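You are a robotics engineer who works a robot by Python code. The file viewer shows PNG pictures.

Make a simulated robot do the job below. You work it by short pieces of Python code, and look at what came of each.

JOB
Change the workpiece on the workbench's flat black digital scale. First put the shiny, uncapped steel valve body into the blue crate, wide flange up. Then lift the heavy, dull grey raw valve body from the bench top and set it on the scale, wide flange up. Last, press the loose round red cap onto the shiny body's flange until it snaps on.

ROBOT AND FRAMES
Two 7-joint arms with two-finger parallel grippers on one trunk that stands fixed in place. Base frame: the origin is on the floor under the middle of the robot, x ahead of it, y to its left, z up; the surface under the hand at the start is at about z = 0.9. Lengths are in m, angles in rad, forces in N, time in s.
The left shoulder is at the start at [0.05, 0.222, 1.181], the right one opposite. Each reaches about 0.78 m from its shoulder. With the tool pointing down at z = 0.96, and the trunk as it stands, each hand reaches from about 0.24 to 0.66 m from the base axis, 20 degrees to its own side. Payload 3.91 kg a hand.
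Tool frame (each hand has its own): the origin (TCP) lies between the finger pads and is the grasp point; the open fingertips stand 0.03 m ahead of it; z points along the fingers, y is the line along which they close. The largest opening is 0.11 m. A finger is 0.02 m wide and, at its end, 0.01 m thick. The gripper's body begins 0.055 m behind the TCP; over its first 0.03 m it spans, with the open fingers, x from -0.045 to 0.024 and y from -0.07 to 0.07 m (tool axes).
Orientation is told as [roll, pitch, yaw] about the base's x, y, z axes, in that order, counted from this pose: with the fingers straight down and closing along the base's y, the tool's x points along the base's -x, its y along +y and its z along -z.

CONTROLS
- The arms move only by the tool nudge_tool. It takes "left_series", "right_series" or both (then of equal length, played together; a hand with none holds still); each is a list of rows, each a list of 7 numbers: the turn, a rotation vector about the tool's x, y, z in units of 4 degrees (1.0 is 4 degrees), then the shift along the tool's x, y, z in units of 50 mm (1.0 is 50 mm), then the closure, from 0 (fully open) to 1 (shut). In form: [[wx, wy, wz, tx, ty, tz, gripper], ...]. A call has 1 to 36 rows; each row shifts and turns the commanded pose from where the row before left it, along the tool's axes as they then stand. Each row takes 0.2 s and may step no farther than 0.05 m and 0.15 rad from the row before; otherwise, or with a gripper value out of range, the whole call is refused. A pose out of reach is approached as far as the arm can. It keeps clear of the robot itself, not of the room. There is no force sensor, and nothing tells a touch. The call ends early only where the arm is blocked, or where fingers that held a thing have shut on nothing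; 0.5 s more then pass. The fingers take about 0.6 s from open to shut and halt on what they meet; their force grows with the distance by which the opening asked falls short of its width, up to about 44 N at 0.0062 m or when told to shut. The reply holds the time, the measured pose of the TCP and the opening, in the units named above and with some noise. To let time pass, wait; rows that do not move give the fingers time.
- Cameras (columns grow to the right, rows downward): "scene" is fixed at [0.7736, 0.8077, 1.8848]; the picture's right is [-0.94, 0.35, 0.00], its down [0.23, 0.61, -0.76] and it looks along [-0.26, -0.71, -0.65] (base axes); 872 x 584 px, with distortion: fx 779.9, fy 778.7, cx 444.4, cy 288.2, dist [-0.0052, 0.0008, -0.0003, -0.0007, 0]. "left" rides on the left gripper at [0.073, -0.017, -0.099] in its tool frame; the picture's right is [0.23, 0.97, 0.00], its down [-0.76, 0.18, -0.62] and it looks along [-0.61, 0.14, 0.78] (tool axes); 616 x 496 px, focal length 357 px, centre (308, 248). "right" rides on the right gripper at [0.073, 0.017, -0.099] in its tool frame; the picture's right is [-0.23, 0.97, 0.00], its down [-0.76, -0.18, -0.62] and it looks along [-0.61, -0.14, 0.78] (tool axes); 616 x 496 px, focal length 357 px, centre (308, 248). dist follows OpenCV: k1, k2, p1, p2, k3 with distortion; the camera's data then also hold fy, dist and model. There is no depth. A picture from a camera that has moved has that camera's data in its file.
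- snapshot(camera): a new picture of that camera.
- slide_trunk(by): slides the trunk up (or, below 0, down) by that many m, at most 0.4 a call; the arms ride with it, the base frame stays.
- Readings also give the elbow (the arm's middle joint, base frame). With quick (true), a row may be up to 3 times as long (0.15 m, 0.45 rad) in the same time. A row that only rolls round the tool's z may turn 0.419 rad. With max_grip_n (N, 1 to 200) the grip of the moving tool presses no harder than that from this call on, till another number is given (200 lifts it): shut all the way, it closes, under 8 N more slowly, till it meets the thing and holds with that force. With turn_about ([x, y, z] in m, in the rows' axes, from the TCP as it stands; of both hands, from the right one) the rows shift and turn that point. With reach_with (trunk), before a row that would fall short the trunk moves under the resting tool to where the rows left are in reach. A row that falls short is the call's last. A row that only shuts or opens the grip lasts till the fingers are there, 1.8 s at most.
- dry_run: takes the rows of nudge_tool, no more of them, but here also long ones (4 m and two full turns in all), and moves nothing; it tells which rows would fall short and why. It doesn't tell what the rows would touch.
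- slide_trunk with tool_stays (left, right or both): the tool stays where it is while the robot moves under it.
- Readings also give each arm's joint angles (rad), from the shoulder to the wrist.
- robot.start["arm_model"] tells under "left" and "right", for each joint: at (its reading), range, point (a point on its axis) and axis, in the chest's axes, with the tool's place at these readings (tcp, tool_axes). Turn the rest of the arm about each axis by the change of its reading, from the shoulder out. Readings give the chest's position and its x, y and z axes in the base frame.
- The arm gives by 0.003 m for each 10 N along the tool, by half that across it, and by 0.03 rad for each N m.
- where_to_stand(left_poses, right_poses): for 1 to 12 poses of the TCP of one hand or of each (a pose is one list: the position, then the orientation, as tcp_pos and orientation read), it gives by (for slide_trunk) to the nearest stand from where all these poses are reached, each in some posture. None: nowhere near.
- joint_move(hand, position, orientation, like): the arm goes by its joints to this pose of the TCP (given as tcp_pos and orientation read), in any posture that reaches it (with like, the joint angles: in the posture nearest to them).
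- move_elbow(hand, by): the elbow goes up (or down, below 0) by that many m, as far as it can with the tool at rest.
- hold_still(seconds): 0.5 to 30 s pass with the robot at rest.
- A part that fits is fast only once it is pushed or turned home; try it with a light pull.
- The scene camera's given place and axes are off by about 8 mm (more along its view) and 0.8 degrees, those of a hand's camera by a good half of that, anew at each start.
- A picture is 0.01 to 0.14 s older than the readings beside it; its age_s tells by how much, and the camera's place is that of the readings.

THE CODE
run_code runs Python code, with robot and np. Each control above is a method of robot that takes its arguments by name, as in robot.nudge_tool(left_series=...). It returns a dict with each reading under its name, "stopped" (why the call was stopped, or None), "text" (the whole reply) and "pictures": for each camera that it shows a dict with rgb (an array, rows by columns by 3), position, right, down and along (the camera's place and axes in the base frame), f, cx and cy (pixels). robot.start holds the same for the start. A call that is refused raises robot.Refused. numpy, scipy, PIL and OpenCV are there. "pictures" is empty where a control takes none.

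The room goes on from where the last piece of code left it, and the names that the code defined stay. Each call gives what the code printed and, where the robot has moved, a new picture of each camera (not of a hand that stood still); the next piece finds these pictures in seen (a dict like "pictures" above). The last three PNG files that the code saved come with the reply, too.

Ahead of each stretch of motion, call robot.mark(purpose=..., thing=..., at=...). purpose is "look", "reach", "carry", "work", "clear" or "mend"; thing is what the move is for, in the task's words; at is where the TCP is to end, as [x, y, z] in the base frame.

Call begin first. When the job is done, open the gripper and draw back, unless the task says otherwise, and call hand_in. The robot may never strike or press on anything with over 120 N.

Request:
begin()

```text
The code runs in /workdir/runs/start0.
time_s: 0.0
left_tcp_pos: [0.4013, 0.0469, 1.2655]
left_orientation: [0.002, 0.001, -0.001]
left_grip_width: 0.11
left_joint angles: [2.084, 0.281, -1.342, 1.37, -1.121, 2.002, -1.895]
left_elbow: [0.2995, 0.2849, 1.3279]
right_tcp_pos: [0.4019, -0.2937, 1.2887]
right_orientation: [0.0, -0.002, -0.001]
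right_grip_width: 0.11
right_joint angles: [-0.398, 2.417, 0.808, 1.44, 2.327, -1.834, 0.487]
right_elbow: [0.1527, -0.4094, 1.3913]
trunk travel left (down, up): [-0.423, 0.06]
chest position: [-0.0004, 0.0, 1.1819]
chest axes: [[1.0, 0.0, 0.0], [0.0, 1.0, 0.0], [0.0, 0.0, 1.0]]
at 0 s; pictures: scene, right, left
```

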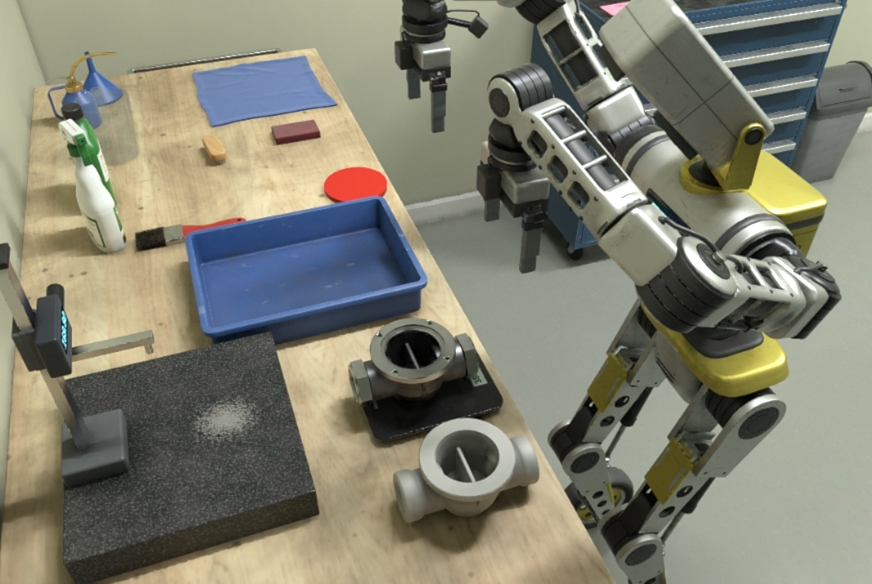

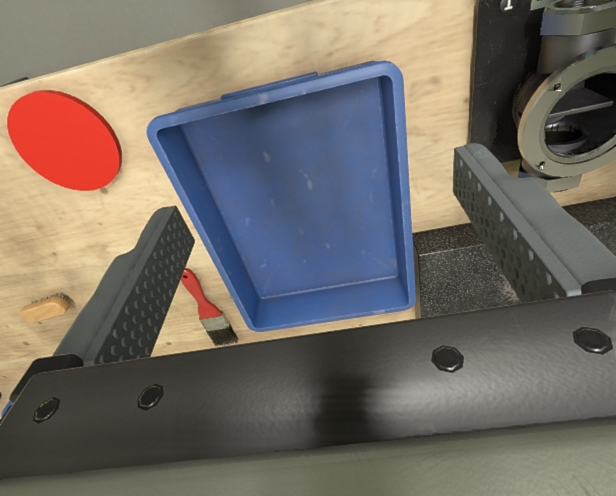

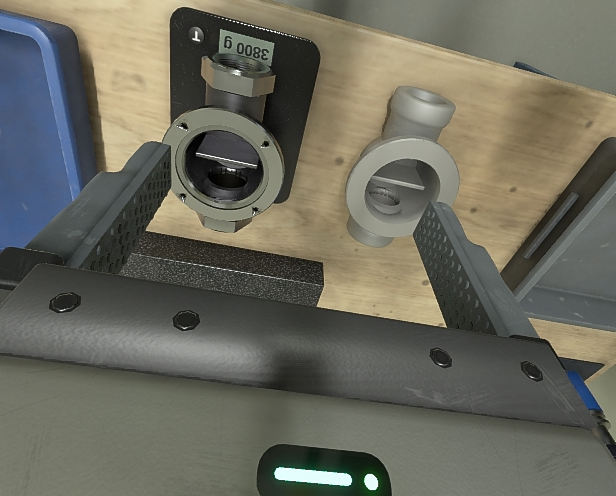

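```python
from PIL import Image
import cv2
S=robot.start
print(S.keys())
for k,v in S.items():
    if k!='pictures': print(k,v)
for c,p in S['pictures'].items():
    print(c,{k:v for k,v in p.items() if k!='rgb'})
    Image.fromarray(p['rgb']).save(f'start_{c}.png')
def crop(p,box,s,name):
    im=Image.fromarray(p['rgb'] if isinstance(p,dict) else p).crop(box)
    im=im.resize((im.width*s,im.height*s),Image.BICUBIC); im.save(name)
P0=S['pictures']
crop(P0['scene'],(330,290,570,550),4,'a.png')
crop(P0['left'],(140,0,480,260),3,'b.png')
crop(P0['scene'],(170,140,450,360),4,'c.png')
```

```text
dict_keys(['stopped', 'text', 'time_s', 'left_tcp_pos', 'left_orientation', 'left_grip_width', 'left_joint angles', 'left_elbow', 'right_tcp_pos', 'right_orientation', 'right_grip_width', 'right_joint angles', 'right_elbow', 'trunk travel left (down, up)', 'chest position', 'chest axes', 'pictures', 'arm_model'])
stopped None
text time_s: 0.0
left_tcp_pos: [0.4013, 0.0469, 1.2655]
left_orientation: [0.002, 0.001, -0.001]
left_grip_width: 0.11
left_joint angles: [2.084, 0.281, -1.342, 1.37, -1.121, 2.002, -1.895]
left_elbow: [0.2995, 0.2849, 1.3279]
right_tcp_pos: [0.4019, -0.2937, 1.2887]
right_orientation: [0.0, -0.002, -0.001]
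right_grip_width: 0.11
right_joint angles: [-0.398, 2.417, 0.808, 1.44, 2.327, -1.834, 0.487]
right_elbow: [0.1527, -0.4094, 1.3913]
trunk travel left (down, up): [-0.423, 0.06]
chest position: [-0.0004, 0.0, 1.1819]
chest axes: [[1.0, 0.0, 0.0], [0.0, 1.0, 0.0], [0.0, 0.0, 1.0]]
time_s 0.0
left_tcp_pos [0.4013, 0.0469, 1.2655]
left_orientation [0.002, 0.001, -0.001]
left_grip_width 0.11
left_joint angles [2.084, 0.281, -1.342, 1.37, -1.121, 2.002, -1.895]
left_elbow [0.2995, 0.2849, 1.3279]
right_tcp_pos [0.4019, -0.2937, 1.2887]
right_orientation [0.0, -0.002, -0.001]
right_grip_width 0.11
right_joint angles [-0.398, 2.417, 0.808, 1.44, 2.327, -1.834, 0.487]
right_elbow [0.1527, -0.4094, 1.3913]
trunk travel left (down, up) [-0.423, 0.06]
chest position [-0.0004, 0.0, 1.1819]
chest axes [[1.0, 0.0, 0.0], [0.0, 1.0, 0.0], [0.0, 0.0, 1.0]]
arm_model {'left': {'at': [2.08357, 0.28152, -1.34181, 1.36956, -1.1198, 2.00172, -1.89455], 'range': [[-1.15192, 2.96706], [-0.40143, 2.56563], [-2.56563, 2.56563], [0.03491, 2.51327], [-2.86234, 2.86234], [-2.00713, 2.00713], [-3.00197, 3.00197]], 'point': [[0.05, 0.1578, 0.0], [0.05, 0.2222, 0.0], [0.1247, 0.247, 0.0421], [0.3016, 0.2862, 0.1469], [0.3442, 0.216, 0.1933], [0.4008, 0.0474, 0.2752], [0.4008, 0.0473, 0.2202]], 'axis': [[0.0, -1.0, 0.0], [-0.4906, 0.0, 0.8714], [-0.8371, -0.2778, -0.4713], [0.5328, -0.218, -0.8177], [-0.2892, 0.8612, -0.418], [0.948, 0.3183, -0.0002], [0.0001, 0.0003, 1.0]], 'slides': [False, False, False, False, False, False, False], 'tcp': [0.4008, 0.0473, 0.0852], 'tool_axes': [[-1.0, -0.0001, 0.0001], [-0.0001, 1.0, -0.0003], [-0.0001, -0.0003, -1.0]]}, 'right': {'at': [-0.39776, 2.41728, 0.80739, 1.44059, 2.32635, -1.83486, 0.48695], 'range': [[-1.15192, 2.96706], [-0.40143, 2.56563], [-2.56563, 2.56563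], [0.03491, 2.51327], [-2.86234, 2.86234], [-2.00713, 2.00713], [-3.00197, 3.00197]], 'point': [[0.05, -0.1578, 0.0], [0.05, -0.2222, 0.0], [0.0759, -0.2814, 0.0616], [0.1528, -0.4086, 0.209], [0.2351, -0.3816, 0.2463], [0.4022, -0.2934, 0.2976], [0.4023, -0.2934, 0.2426]], 'axis': [[0.0, -1.0, 0.0], [-0.922, 0.0, 0.3873], [0.2901, -0.6626, 0.6905], [-0.4887, 0.5178, 0.7022], [0.8535, 0.4505, 0.2618], [0.4667, -0.8844, 0.0004], [0.0009, 0.0, -1.0]], 'slides': [False, False, False, False, False, False, False], 'tcp': [0.4024, -0.2934, 0.1076], 'tool_axes': [[-1.0, 0.0014, -0.0009], [0.0014, 1.0, 0.0], [0.0009, 0.0, -1.0]]}}
scene {'position': array([0.7736, 0.8077, 1.8848]), 'right': array([-0.9381,  0.3465,  0.    ]), 'down': array([ 0.2266,  0.6136, -0.7564]), 'along': array([-0.2621, -0.7096, -0.6541]), 'f': 779.9, 'cx': 444.4, 'cy': 288.2, 'fy': 778.7, 'dist': array([-0.0052,  0.0008, -0.0003, -0.0007,  0.    ]), 'model': 'radial', 'age_s': 0.03}
right {'position': array([ 0.3288, -0.2745,  1.3877]), 'right': array([ 2.300e-01,  9.732e-01, -5.000e-04]), 'down': array([ 0.7602, -0.1793,  0.6244]), 'along': array([ 0.6076, -0.1439, -0.7811]), 'f': 357.3, 'cx': 308.0, 'cy': 248.0, 'age_s': 0.038}
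left {'position': array([0.3269, 0.03  , 1.3658]), 'right': array([-2.272e-01,  9.738e-01, -8.000e-04]), 'down': array([0.7615, 0.1782, 0.6231]), 'along': array([ 0.6069,  0.1409, -0.7822]), 'f': 357.3, 'cx': 308.0, 'cy': 248.0, 'age_s': 0.022}
at 0 s; pictures: a.png, b.png, c.png
```

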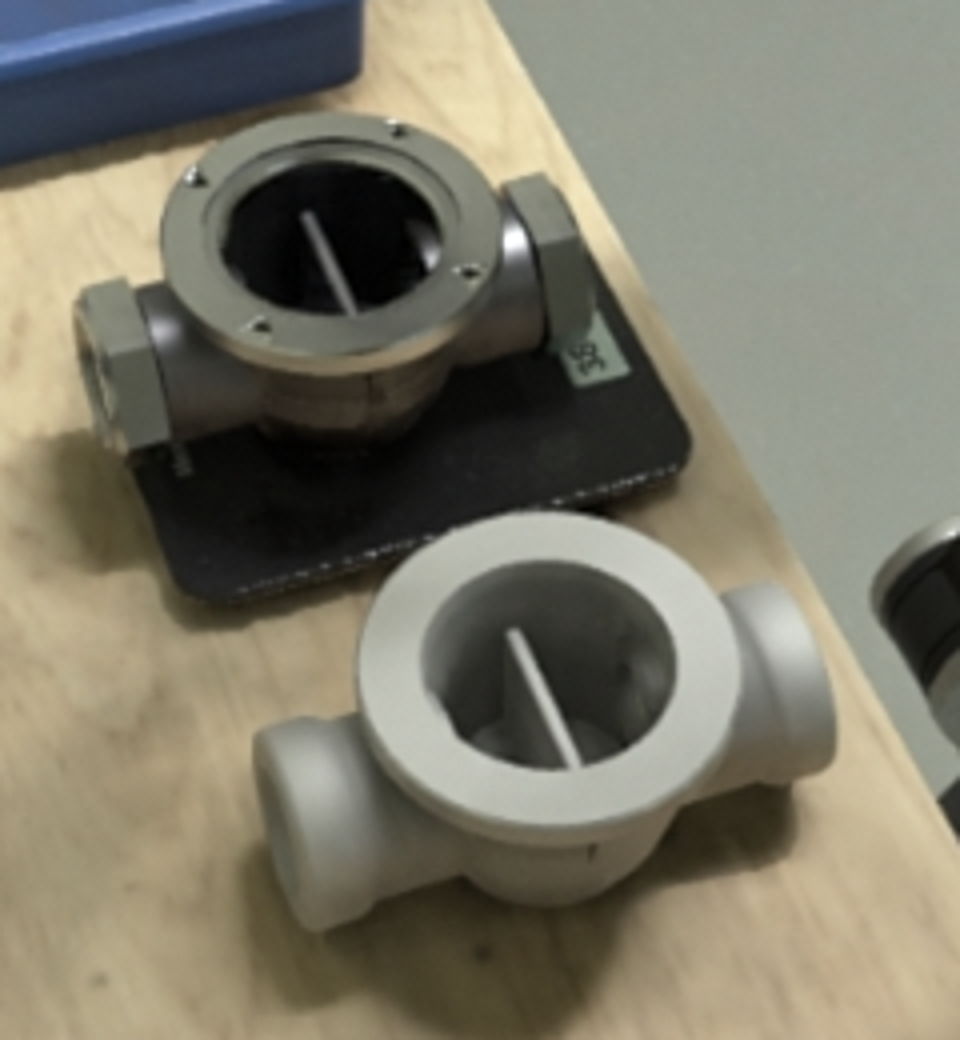

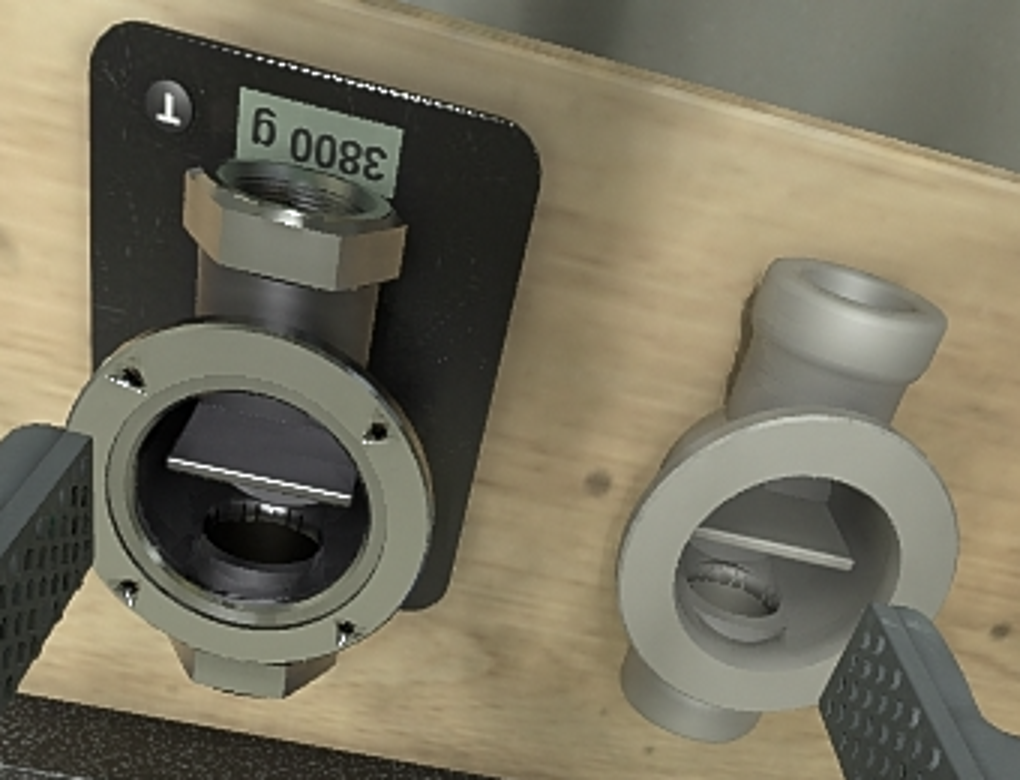

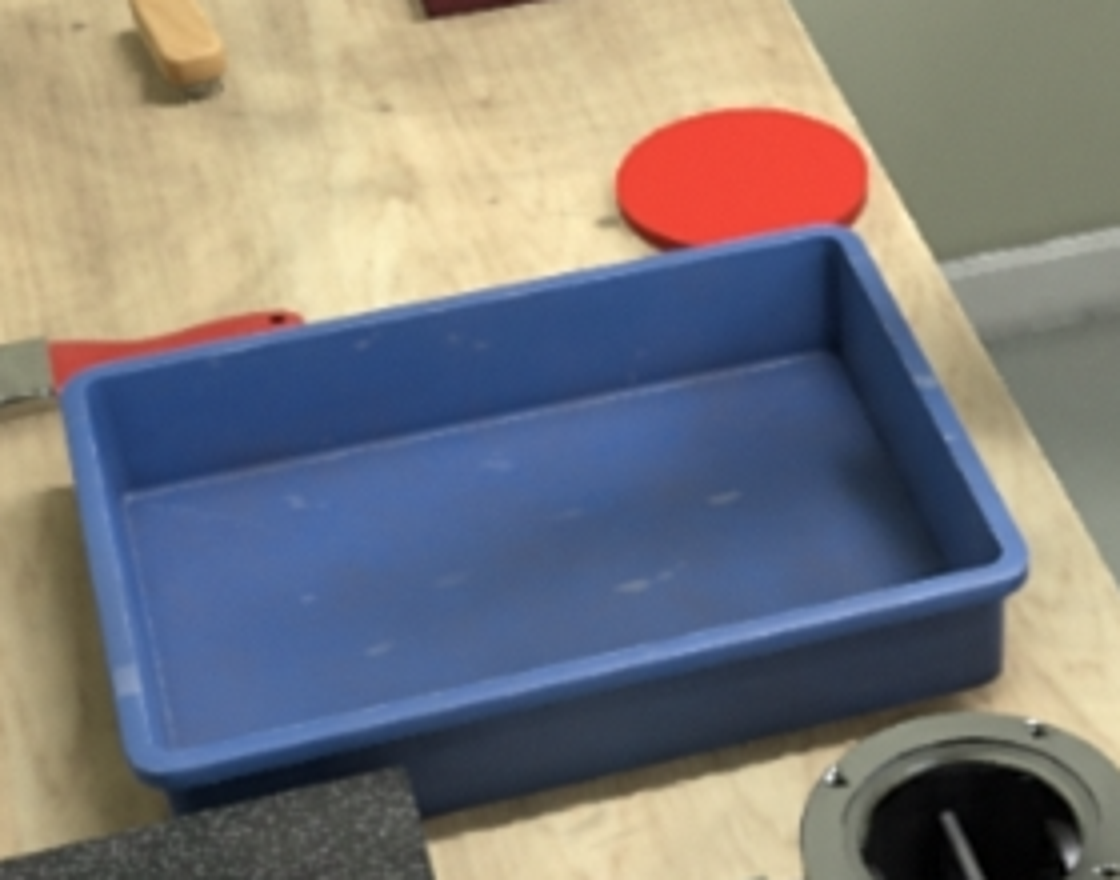

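```python
from scipy.spatial.transform import Rotation as Rot
from scipy.optimize import least_squares
def ray(p,u,v):
    fx=p['f']; fy=p.get('fy',fx)
    if 'dist' in p:
        K=np.array([[fx,0,p['cx']],[0,fy,p['cy']],[0,0,1]])
        x,y=cv2.undistortPoints(np.array([[[u,v]]],float),K,np.array(p['dist']))[0,0]
    else:
        x=(u-p['cx'])/fx;y=(v-p['cy'])/fy
    d=x*np.array(p['right'])+y*np.array(p['down'])+np.array(p['along'])
    return np.array(p['position']),d/np.linalg.norm(d)
def onz(p,u,v,z):
    o,d=ray(p,u,v); return o+d*(z-o[2])/d[2]
def proj(p,X):
    X=np.atleast_2d(X)-np.array(p['position'])
    x=X@np.array(p['right']);y=X@np.array(p['down']);z=X@np.array(p['along'])
    x=x/z;y=y/z
    if 'dist' in p:
        k1,k2,p1,p2,k3=p['dist'];r2=x*x+y*y;k=1+k1*r2+k2*r2*r2
        x,y=x*k+2*p1*x*y+p2*(r2+2*x*x),y*k+p1*(r2+2*y*y)+2*p2*x*y
    return np.stack([p['f']*x+p['cx'],p.get('fy',p['f'])*y+p['cy']],1)
def tri(*obs):
    A=np.zeros((3,3));b=np.zeros(3);R=[]
    for p,u,v in obs:
        o,d=ray(p,u,v);M=np.eye(3)-np.outer(d,d);A+=M;b+=M@o;R.append((o,M))
    X=np.linalg.solve(A,b)
    return X.round(4),[round(float(np.linalg.norm(M@(X-o))),4) for o,M in R]
sc,L,Rr=P0['scene'],P0['left'],P0['right']
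A=lambda x,y:(sc,330+x/4-.5,290+y/4-.5)
B=lambda x,y:(L,140+x/3-.5,y/3-.5)
# bolt holes
print(tri(A(397,128),B(130,380)))
print(tri(A(467,272),B(376,432)))
print(tri(A(259,327),B(346,631)))
print(tri(A(196,179),B(127,592)))
print('scale display corner',tri(A(630,375),B(403,128)))
print('raw ctr',tri(A(549,668),B(789,560)))
crop(Rr,(0,60,200,220),5,'a.png')
crop(Rr,(456,0,616,220),5,'b.png')
crop(Rr,(130,40,430,350),3,'c.png')
```

```text
(array([ 0.4777, -0.0627,  1.0176]), [0.0016, 0.0016])
(array([0.4781, 0.0188, 1.0137]), [0.0011, 0.0011])
(array([0.5616, 0.019 , 1.0127]), [0.0022, 0.0022])
(array([ 0.5617, -0.0639,  1.0151]), [0.0024, 0.0024])
scale display corner (array([0.4022, 0.0081, 0.9152]), [0.0004, 0.0004])
raw ctr (array([0.5071, 0.1858, 0.985 ]), [0.003, 0.003])
at 0 s; pictures: a.png, b.png, c.png
```

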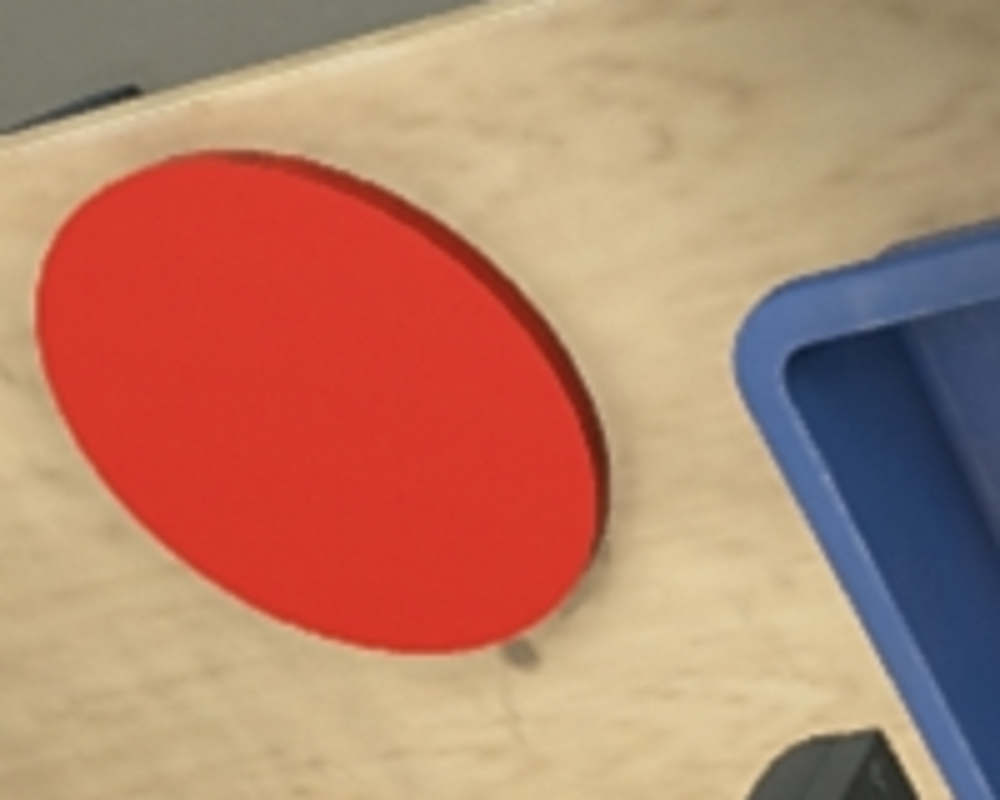

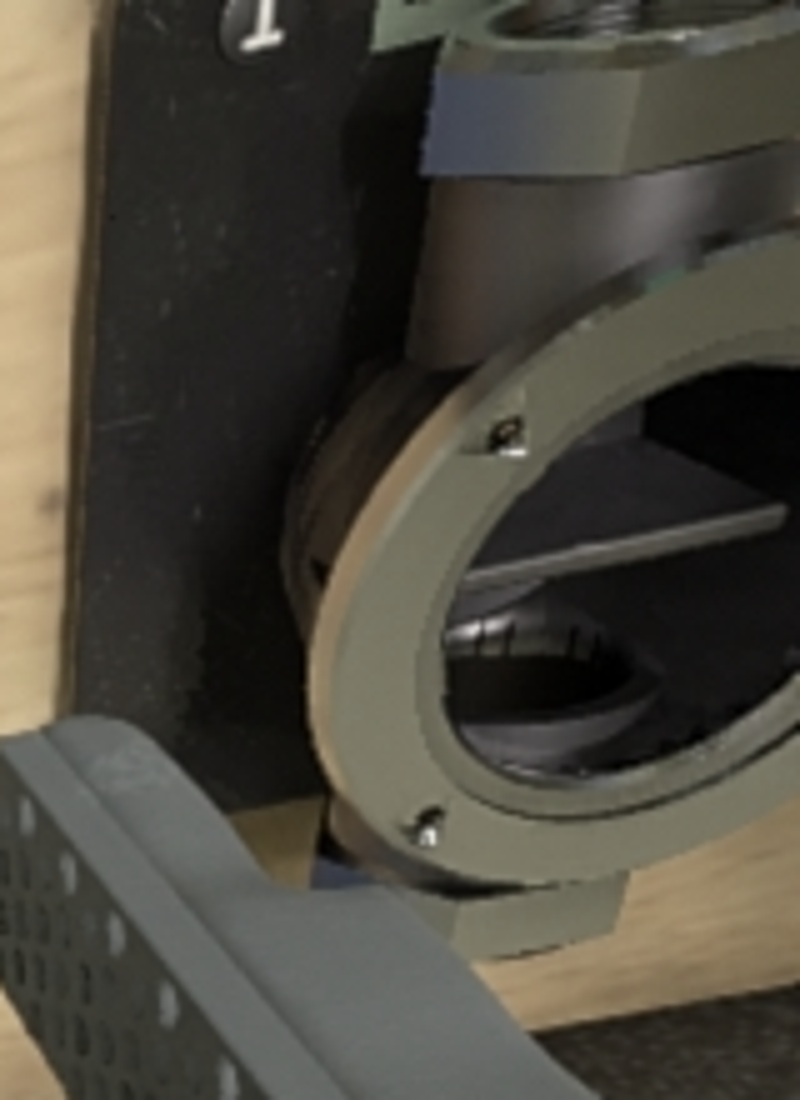

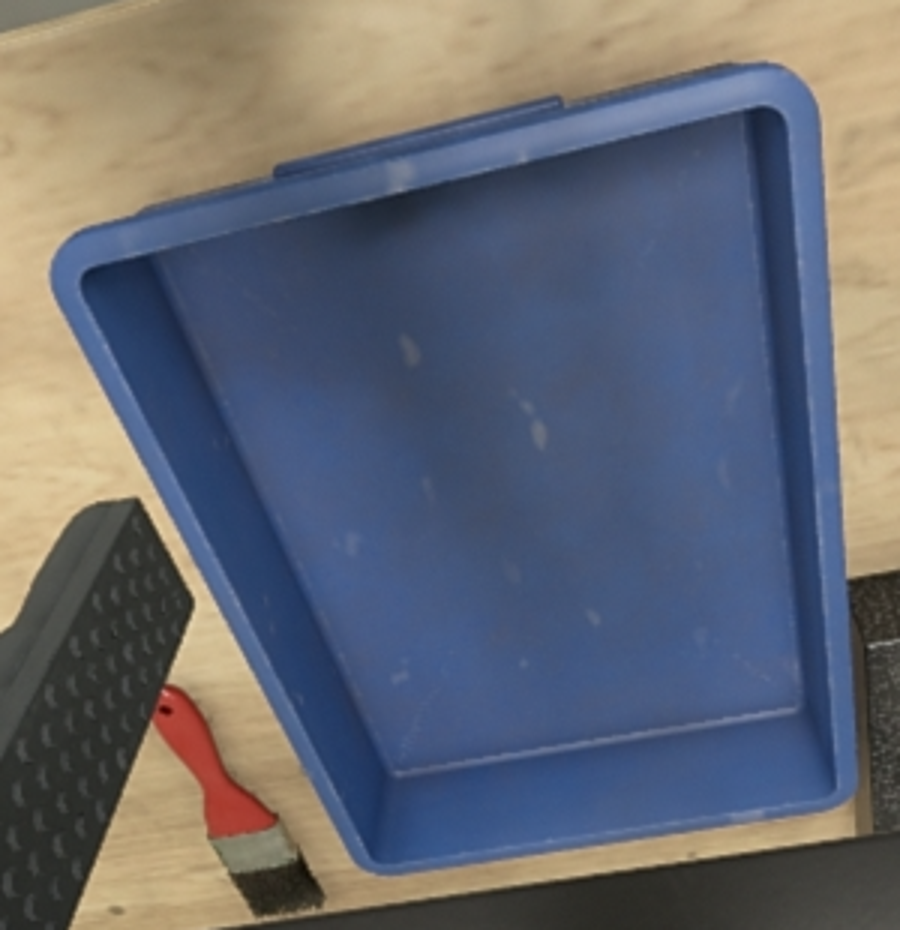

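```python
def redmask(rgb):
    r=rgb.astype(float)
    return (r[...,0]>1.8*r[...,1])&(r[...,0]>1.8*r[...,2])&(r[...,0]>70)
def contour(mask,seed):
    n,lab=cv2.connectedComponents(mask.astype(np.uint8))
    m=(lab==lab[seed[1],seed[0]]).astype(np.uint8)
    c=max(cv2.findContours(m,cv2.RETR_EXTERNAL,cv2.CHAIN_APPROX_NONE)[0],key=len)[:,0]
    return c
def fitc(P):
    P=np.array(P)[:,:2]
    a=np.c_[2*P,np.ones(len(P))];s=np.linalg.lstsq(a,(P**2).sum(1),rcond=None)[0]
    r=np.sqrt(s[2]+s[0]**2+s[1]**2)
    return s[:2].round(4),round(r,4),round(np.std(np.linalg.norm(P-s[:2],axis=1)),4)
cr=contour(redmask(Rr['rgb']),(60,140));cs=contour(redmask(sc['rgb']),(355,182))
for z in (0.9,0.91,0.92):
    print(z,fitc([onz(Rr,*q,z) for q in cr]),fitc([onz(sc,*q,z) for q in cs]))
C=lambda x,y:(sc,170+x/4-.5,140+y/4-.5)
D=lambda x,y:(Rr,130+x/3-.5,40+y/3-.5)
E=lambda x,y:(Rr,x/5-.5,60+y/5-.5)
F=lambda x,y:(Rr,456+x/5-.5,y/5-.5)
print('knot',tri(C(606,221),E(520,654)))
print('brush hole',tri(C(277,320),D(165,709)))
print('floor marks',tri(C(632,586),D(540,434)),tri(C(722,498),D(409,350)),tri(C(378,649),D(594,618)))
print('rim inner corners',tri(C(835,238),D(86,274)),tri(C(1000,558),D(780,110)),tri(C(160,752),D(835,785)),tri(C(95,382),D(375,860)))
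print('holes',tri(A(397,128),B(130,380),F(505,436)),tri(B(130,380),F(505,436)),tri(A(196,179),B(127,592),F(428,825)),tri(B(127,592),F(428,825)))
print('edge R',[onz(*E(*q),0.9).round(3) for q in [(0,160),(540,5)]])
print('edge L',[onz(*B(*q),0.9).round(3) for q in [(380,3),(1015,182)]])
print('edge S',[onz(sc,*q,0.9).round(3) for q in [(317,50),(406,206),(612,580)]])
print('scale corners',[onz(*B(*q),0.915).round(3) for q in [(92,12),(548,125),(445,615)]],[onz(*A(*q),0.915).round(3) for q in [(702,468),(190,603)]])
```

```text
0.9 (array([ 0.4461, -0.6553]), np.float64(0.0738), np.float64(0.0012)) (array([ 0.4448, -0.6758]), np.float64(0.0698), np.float64(0.0054))
0.91 (array([ 0.4437, -0.6475]), np.float64(0.0723), np.float64(0.0012)) (array([ 0.4481, -0.6607]), np.float64(0.0691), np.float64(0.0053))
0.92 (array([ 0.4413, -0.6397]), np.float64(0.0708), np.float64(0.0012)) (array([ 0.4515, -0.6457]), np.float64(0.0684), np.float64(0.0053))
knot (array([ 0.5263, -0.6481,  0.9025]), [0.0038, 0.0038])
brush hole (array([ 0.7141, -0.5993,  0.9133]), [0.0046, 0.0046])
floor marks (array([ 0.5877, -0.3348,  0.9056]), [0.0037, 0.0037]) (array([ 0.5295, -0.3856,  0.9052]), [0.0036, 0.0036]) (array([ 0.7108, -0.3317,  0.905 ]), [0.0038, 0.0038])
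rim inner corners (array([ 0.4395, -0.4807,  0.9793]), [0.0025, 0.0025]) (array([ 0.4421, -0.2132,  0.9787]), [0.0021, 0.0021]) (array([ 0.8113, -0.2162,  0.9723]), [0.0068, 0.0068]) (array([ 0.8085, -0.4893,  0.9746]), [0.0044, 0.0044])
holes (array([ 0.4771, -0.0619,  1.0184]), [0.0022, 0.0012, 0.0011]) (array([ 0.4762, -0.0612,  1.0183]), [0.0001, 0.0001]) (array([ 0.5611, -0.0625,  1.0167]), [0.0029, 0.0022, 0.0011]) (array([ 0.5597, -0.0617,  1.0167]), [0.001, 0.001])
edge R [array([ 0.364, -0.693,  0.9  ]), array([ 0.364, -0.537,  0.9  ])]
edge L [array([ 0.368, -0.007,  0.9  ]), array([0.368, 0.244, 0.9  ])]
edge S [array([ 0.358, -1.415,  0.9  ]), array([ 0.362, -0.55 ,  0.9  ]), array([0.376, 0.383, 0.9  ])]
scale corners [array([ 0.392, -0.103,  0.915]), array([0.389, 0.06 , 0.915]), array([0.604, 0.064, 0.915])] [array([0.395, 0.064, 0.915]), array([0.608, 0.058, 0.915])]
at 0 s; pictures: none, as the robot has not moved
```

```python
def avg(cam,n=8):
    ps=[robot.snapshot(camera=cam)['pictures'][cam] for i in range(n)]
    p=dict(ps[0]); p['rgb']=np.mean([q['rgb'].astype(float) for q in ps],0)
    for k in ('position','right','down','along'): p[k]=np.mean([q[k] for q in ps],0)
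    p['f32']=p['rgb']; p['rgb']=p['rgb'].round().astype(np.uint8)
    return p
sc0,L0,R0=avg('scene',6),avg('left',6),avg('right',6)
def crop(p,box,s,name,g=1.0,pts=None):
    a=(p.get('f32',p['rgb'])).astype(np.float32)[box[1]:box[3],box[0]:box[2]]
    a=cv2.resize(a,None,fx=s,fy=s,interpolation=cv2.INTER_CUBIC)
    a=(255*(np.clip(a,0,255)/255)**g).astype(np.uint8).copy()
    if pts is not None:
        for u,v in pts:
            cv2.circle(a,(int(round((u+.5-box[0])*s)),int(round((v+.5-box[1])*s))),1,(0,255,0),-1)
    Image.fromarray(a).save(name)
crop(L0,(155,40,305,240),6,'a.png',0.6)
crop(L0,(335,75,475,255),6,'b.png',1.2)
crop(sc0,(340,305,510,450),7,'c.png',0.55)
print(L0['position'],L['position'])
```

```text
[0.3269 0.03   1.3658] [0.3269 0.03   1.3658]
at 0 s; pictures: a.png, b.png, c.png
```

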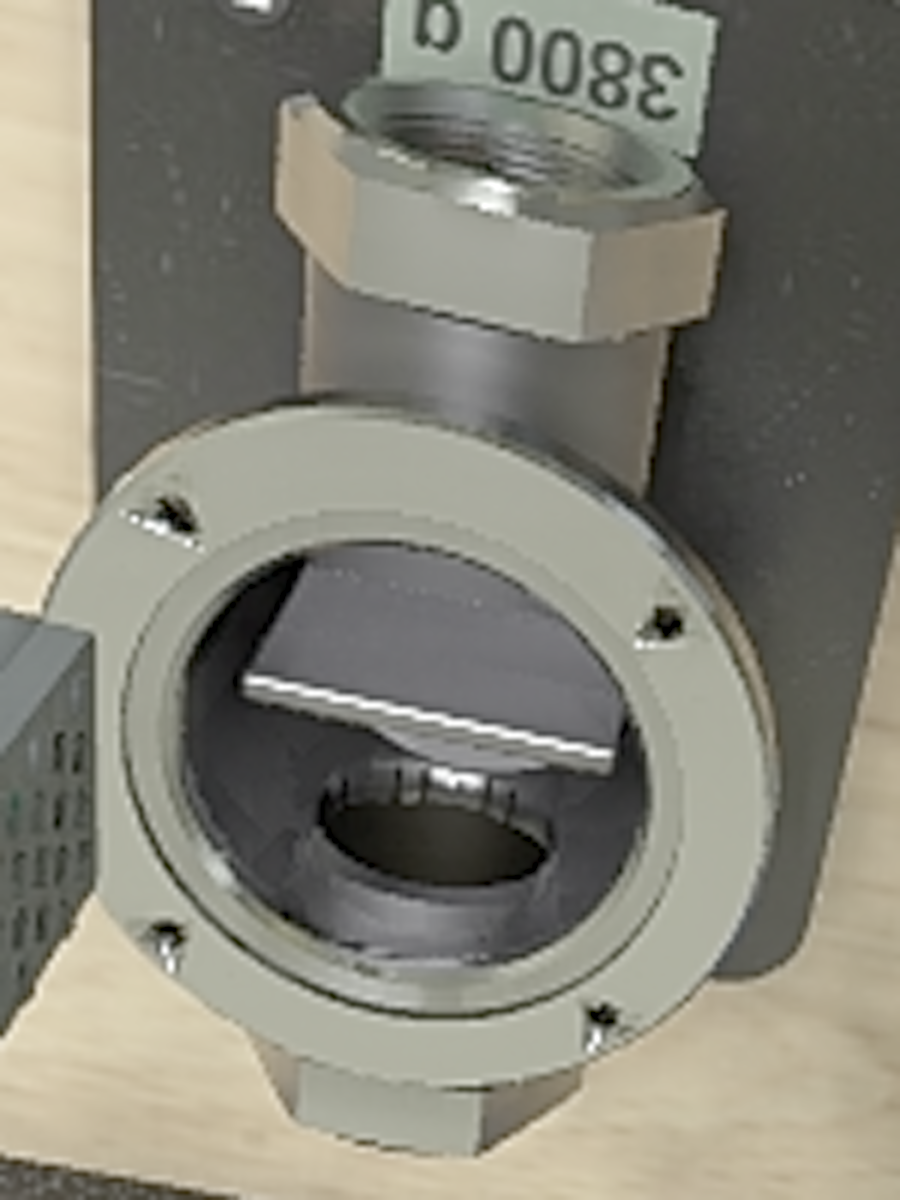

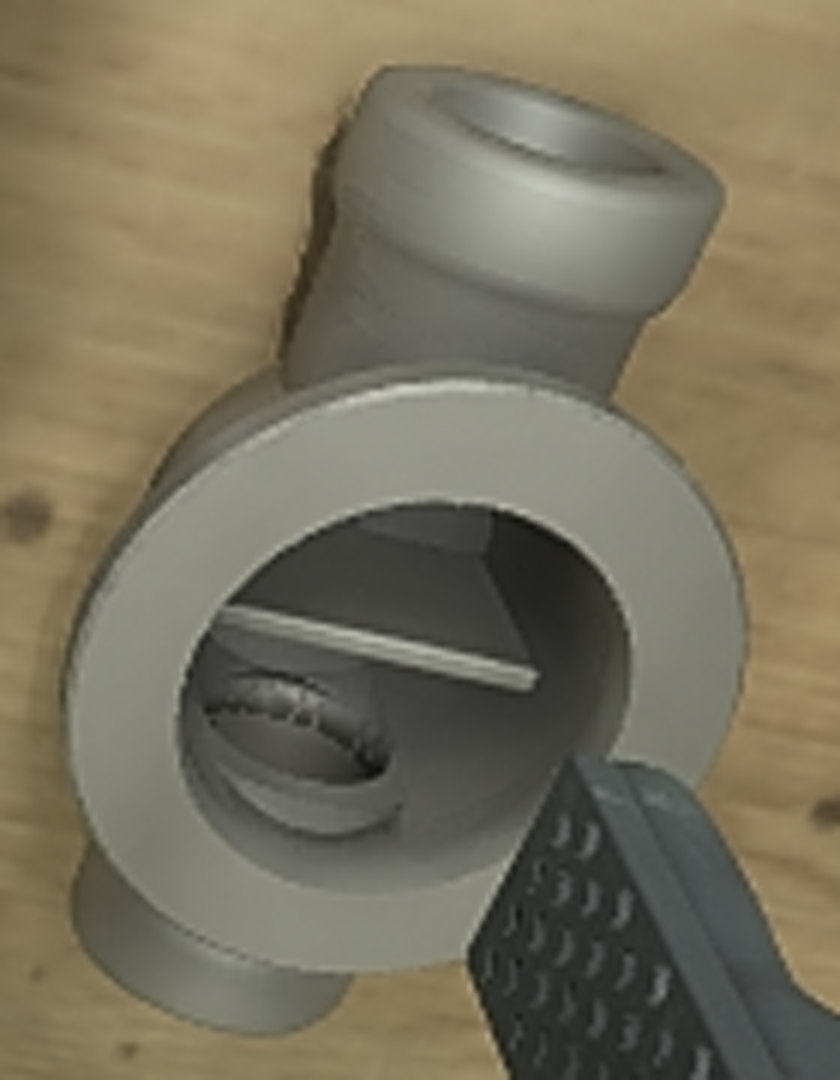

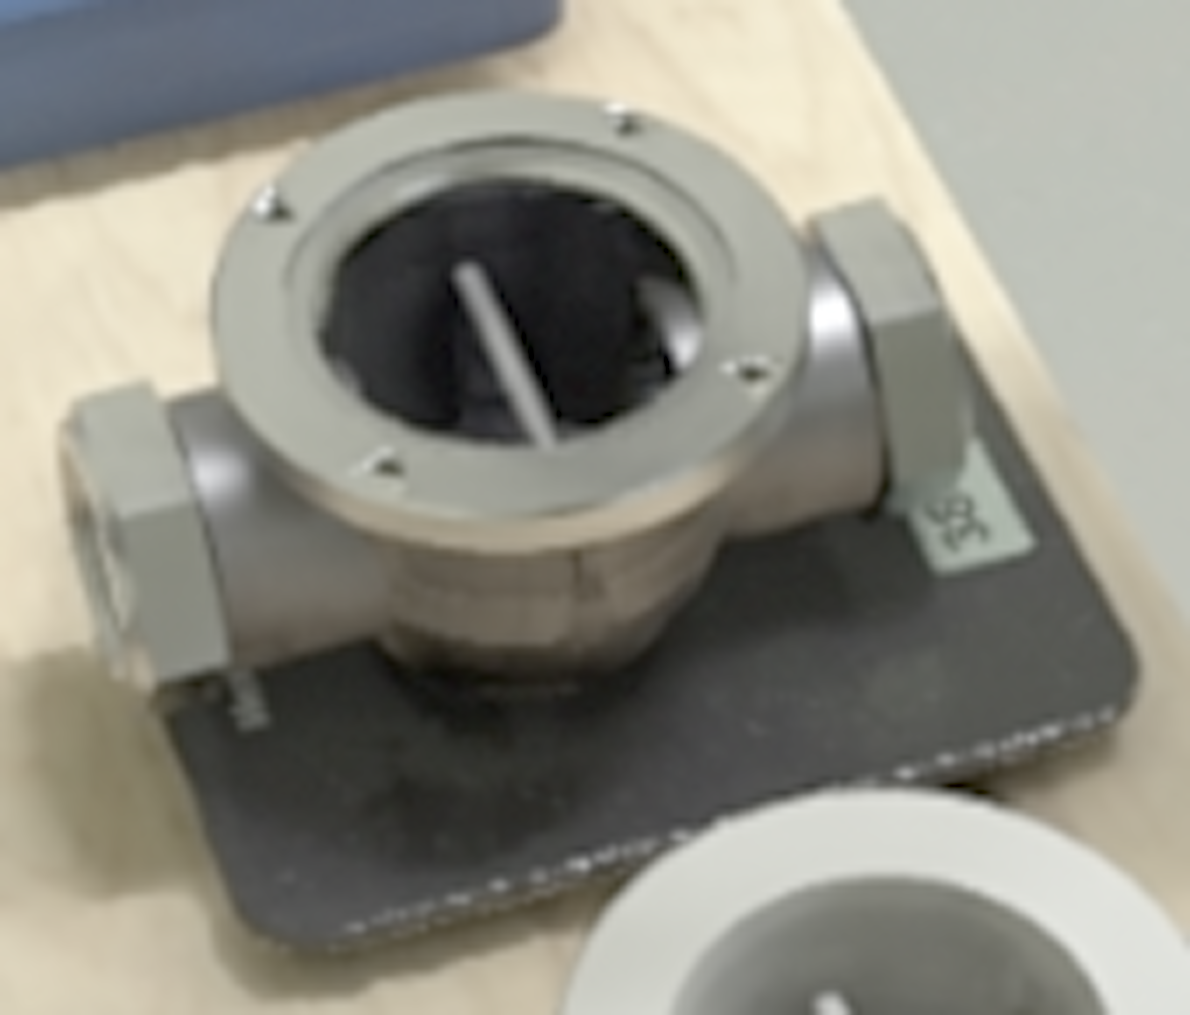

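```python
crop(sc0,(380,0,570,290),4,'a.png',0.7)
crop(L0,(0,120,616,400),2,'b.png',0.7)
crop(R0,(0,120,616,420),2,'c.png',0.7)
R00=np.diag([-1.,1,-1])
def Rof(o): return Rot.from_euler('xyz',o).as_matrix()@R00
def oof(R): return Rot.from_matrix(R@R00.T).as_euler('xyz')
for h,p in (('left',L0),('right',R0)):
    T=np.array(S[h+'_tcp_pos']);R=Rof(S[h+'_orientation'])
    pts=np.array([[sx*.01,sy*.055,.03] for sy in(-1,1) for sx in (1,-1)])
    print(h,proj(p,T+pts@R.T).round(1).tolist(),proj(sc,T+pts@R.T).round(1).tolist())
```

```text
left [[172.3, 145.2], [172.4, 190.4], [439.4, 202.5], [419.6, 239.2]] [[498.1, 220.5], [485.1, 223.4], [531.1, 266.5], [517.2, 269.8]]
right [[170.6, 202.0], [191.0, 239.1], [439.8, 144.2], [440.1, 190.1]] [[419.4, 99.4], [408.2, 101.3], [441.5, 129.7], [429.8, 131.8]]
at 0 s; pictures: a.png, b.png, c.png
```

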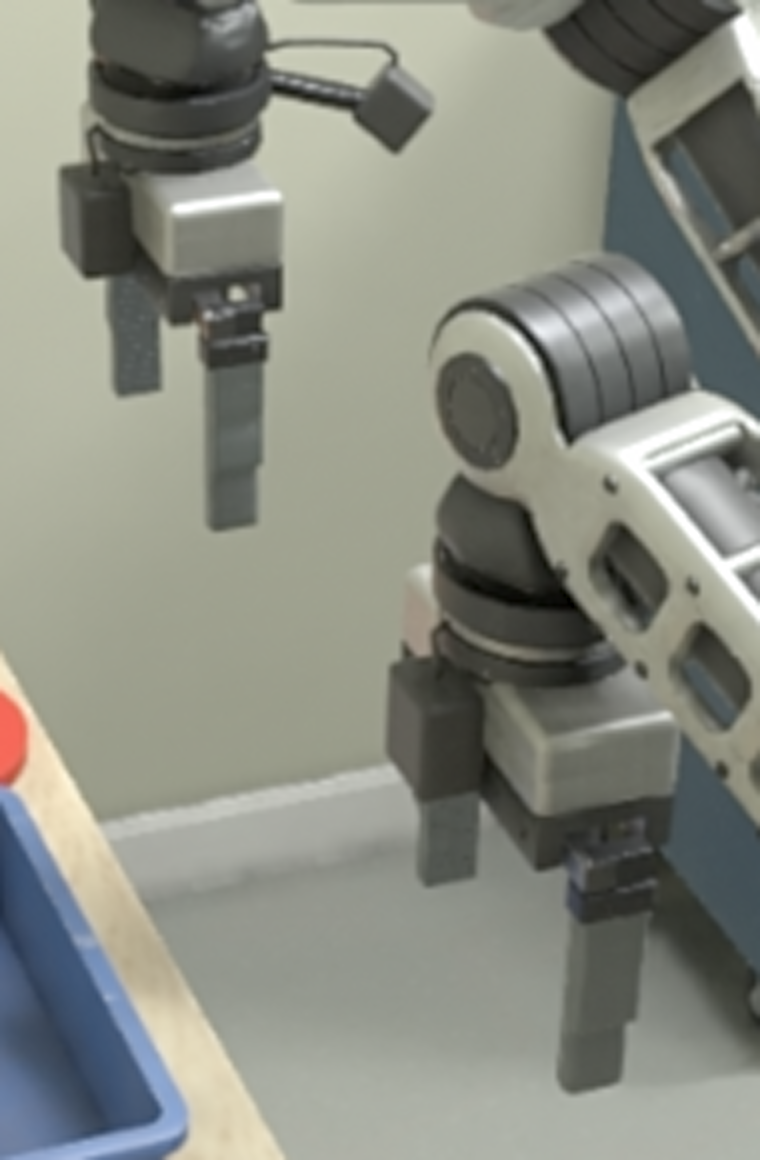

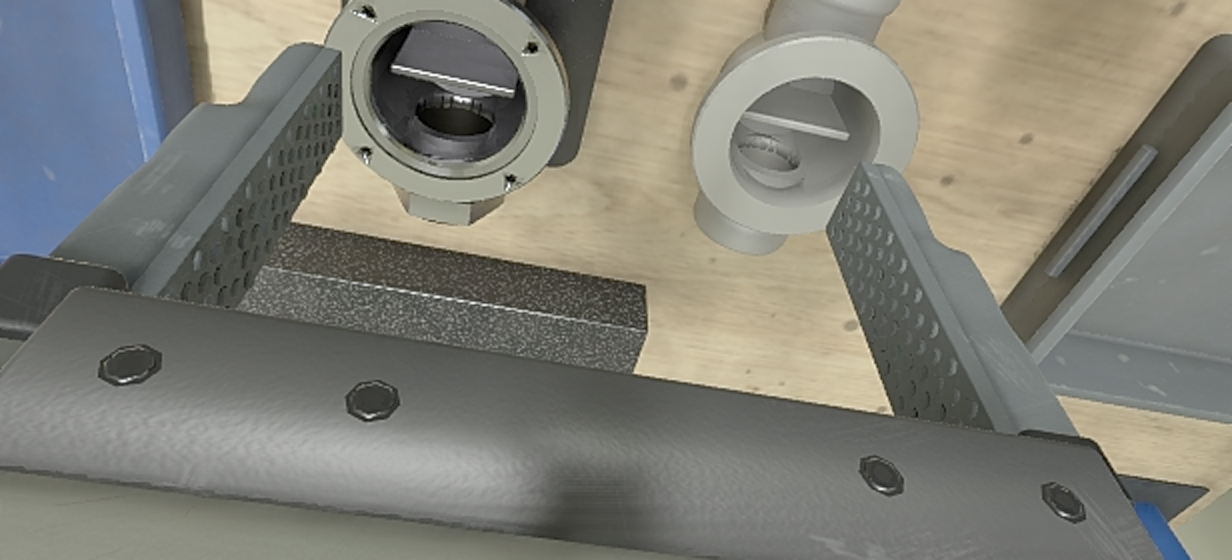

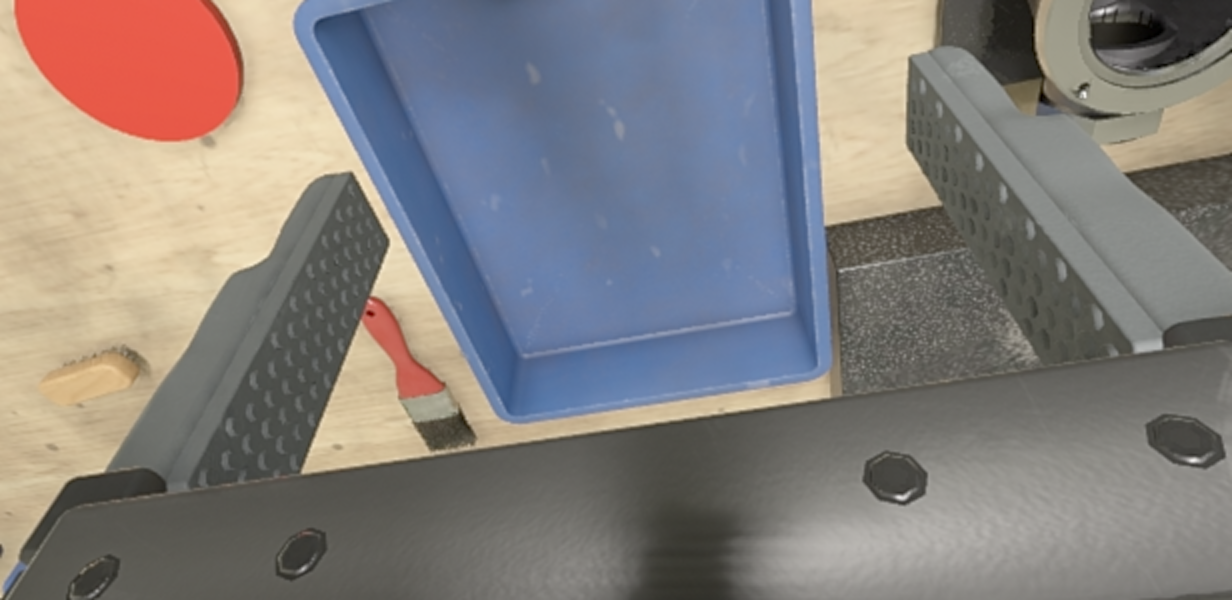

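```python
CAL={c:np.zeros(6) for c in('scene','left','right')}
for p,c in ((sc0,'scene'),(L0,'left'),(R0,'right'),(sc,'scene'),(L,'left'),(Rr,'right')): p['cam']=c
def cal(p,cc=None):
    d=(cc or CAL)[p['cam']]
    M=np.array([p['right'],p['down'],p['along']]).T
    M2=M@Rot.from_rotvec(d[3:]).as_matrix()
    q=dict(p);q['position']=np.array(p['position'])+M@d[:3];q['right'],q['down'],q['along']=M2.T
    return q
def mk(p,x0,y0,s): return lambda x,y:(p,x0+x/s-.5,y0+y/s-.5)
La=mk(L0,155,40,6);Lb=mk(L0,335,75,6);Sc=mk(sc0,340,305,7);Sf=mk(sc0,380,0,4);Lf=mk(L0,0,120,2);Rf=mk(R0,0,120,2)
TL=np.array(S['left_tcp_pos']);RL=Rof(S['left_orientation']);TR=np.array(S['right_tcp_pos']);RR=Rof(S['right_orientation'])
tips=[(1,-1),(-1,-1),(1,1),(-1,1)]
KN=[] # (obs,T,R,sx,sy,halfopen)
for o,t in zip([Lf(340,50),Lf(341,135),Lb(574,757),Lb(469,950)],tips): KN.append((o,TL,RL,*t,.055))
for o,t in zip([Rf(351,172),Rf(389,241),Rf(908,56),Rf(907,143)],tips): KN.append((o,TR,RR,*t,.055))
for o,t in zip([Sf(161,392),Sf(116,397)],tips): KN.append((o,TR,RR,*t,.055))
for o,t in zip([Sf(477,880),Sf(423,887)],tips): KN.append((o,TL,RL,*t,.055))
PT={'h1':[Sc(622,120),La(170,517),F(503,434)],'h2':[Sc(748,370),La(664,624)],'h3':[Sc(385,464),La(601,1020)],'h4':[Sc(273,205),La(167,940),F(428,823)],
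'disp':[Sc(1035,548),La(718,18)],'knot':[C(606,221),E(520,654)],'bh':[C(277,320),D(165,709)],
'f1':[C(632,586),D(540,434)],'f2':[C(722,498),D(409,350)],'f3':[C(378,649),D(594,618)],'f4':[C(308,599),D(523,663)],
'webR':[Sc(465,268),La(247,685)],'webL':[La(612,760),F(785,516)],
'hexN_Lout':[Sc(940,305),La(592,232)],'hexN_Lin':[Sc(878,322),La(585,340)],'hexN_Rin':[Sc(818,215),La(350,285),F(628,172)],'hexN_Rout':[Sc(880,198),La(355,175),F(640,68)],
'hexF_Lout':[Sc(125,520),La(480,1155),F(615,932)],'hexF_Rout':[Sc(78,402),La(298,1120),F(452,958)],
'gran':[(sc0,316,490),Lf(647,329)],'gran2':[(sc0,271,332),Rf(838,270)]}
def bundle(verbose=True):
    names=list(PT);X0=np.concatenate([tri(*[(cal(p),u,v) for p,u,v in PT[n]])[0] for n in names])
    cams=list(CAL)
    def res(x,det=False):
        cc={c:x[6*i:6*i+6] for i,c in enumerate(cams)};w,zt=x[18:20];X=x[20:].reshape(-1,3);r=[];cache={}
        def cp(p):
            if id(p) not in cache: cache[id(p)]=cal(p,cc)
            return cache[id(p)]
        for c in cams:
            s=(.007,.01) if c=='scene' else (.004,.006)
            r+=list(cc[c][:3]/s[0])+list(cc[c][3:]/s[1])
        r+=[w/.001,zt/.001]
        for (p,u,v),T,R,sx,sy,ho in KN:
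            e=proj(cp(p),T+R@[sx*(.01+w),sy*ho,.03+zt])[0]-[u,v];r+=list(e/.7)
            if det: print('tip',p['cam'],e.round(1))
        for n,Xn in zip(names,X):
            es=[proj(cp(p),Xn)[0]-[u,v] for p,u,v in PT[n]]
            for e in es: r+=list(e/.7)
            if det: print(n,Xn.round(4),np.round(es,1).tolist())
        return np.array(r)
    s=least_squares(res,np.r_[np.concatenate([CAL[c] for c in cams]),0,0,X0],loss='soft_l1',x_scale=.005)
    for i,c in enumerate(cams): CAL[c]=s.x[6*i:6*i+6]
    if verbose: res(s.x,True)
    print({c:v.round(4) for c,v in CAL.items()},s.x[18:20])
bundle()
def tr(*o): return tri(*[(cal(p),u,v) for p,u,v in o])
def oz(o,z): return onz(cal(o[0]),o[1],o[2],z).round(4)
```

```text
tip left [0.  0.8]
tip left [ 0.2 -0.7]
tip left [-0.2 -0.7]
tip left [0.2 0.9]
tip right [ 0.1 -0.4]
tip right [0.2 0.3]
tip right [ 0.1 -0.1]
tip right [-0.5  0.1]
tip scene [-0.3 -0.6]
tip scene [ 0.6 -0.1]
tip scene [-0.7 -0.7]
tip scene [0.7 0.2]
h1 [ 0.4781 -0.064   1.0116] [[0.1, 0.6], [-0.3, -0.4], [0.2, 0.4]]
h2 [0.4783 0.0202 1.0119] [[0.0, 0.0], [-0.0, 0.0]]
h3 [0.5618 0.0199 1.0113] [[0.2, 0.2], [-0.2, 0.1]]
h4 [ 0.5621 -0.0641  1.0117] [[0.2, 0.6], [-0.5, -0.0], [0.2, 0.1]]
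disp [0.4014 0.0094 0.9135] [[-0.4, -0.1], [0.2, -0.2]]
knot [ 0.5279 -0.6496  0.8974] [[-0.1, -0.1], [0.1, -0.1]]
bh [ 0.7155 -0.5999  0.9084] [[0.1, 0.1], [-0.1, 0.1]]
f1 [ 0.5887 -0.3369  0.8992] [[0.3, 0.1], [-0.1, 0.2]]
f2 [ 0.5305 -0.3882  0.8986] [[0.2, 0.1], [-0.0, 0.1]]
f3 [ 0.712  -0.3332  0.8991] [[0.1, 0.1], [-0.1, 0.2]]
f4 [ 0.737  -0.3813  0.8982] [[0.1, 0.1], [-0.1, 0.1]]
webR [ 0.5194 -0.0564  0.9852] [[0.2, 0.1], [-0.1, 0.1]]
webL [0.5196 0.0134 0.9849] [[-0.0, 0.2], [-0.0, -0.2]]
hexN_Lout [ 0.4233 -0.0017  0.9924] [[-0.0, -0.0], [0.0, -0.0]]
hexN_Lin [ 4.397e-01 -4.000e-04  9.942e-01] [[-0.4, -0.2], [0.2, -0.2]]
hexN_Rin [ 0.4403 -0.0397  0.9925] [[-1.0, -0.3], [0.2, 0.0], [-0.1, -0.3]]
hexN_Rout [ 0.4235 -0.0404  0.991 ] [[-0.4, 0.1], [-0.0, -0.1], [0.1, -0.0]]
hexF_Lout [ 0.616  -0.0023  0.9908] [[-0.2, 0.1], [-0.2, 0.2], [0.1, -0.3]]
hexF_Rout [ 0.6153 -0.0407  0.9908] [[0.5, -0.2], [0.5, 0.2], [-0.4, 0.2]]
gran [0.719  0.1449 0.9507] [[0.0, 0.0], [-0.0, 0.0]]
gran2 [ 0.7188 -0.1911  0.9527] [[-0.2, -0.1], [0.1, -0.2]]
{'scene': array([-0.004 , -0.0003,  0.0017, -0.0028,  0.0037, -0.0057]), 'left': array([ 0.0038,  0.0021, -0.0038,  0.0007, -0.0084,  0.0026]), 'right': array([-0.0034, -0.0022,  0.0044, -0.0051,  0.0017, -0.0039])} [-7.09497508e-04 -2.86343761e-05]
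at 0 s; pictures: none, as the robot has not moved
```

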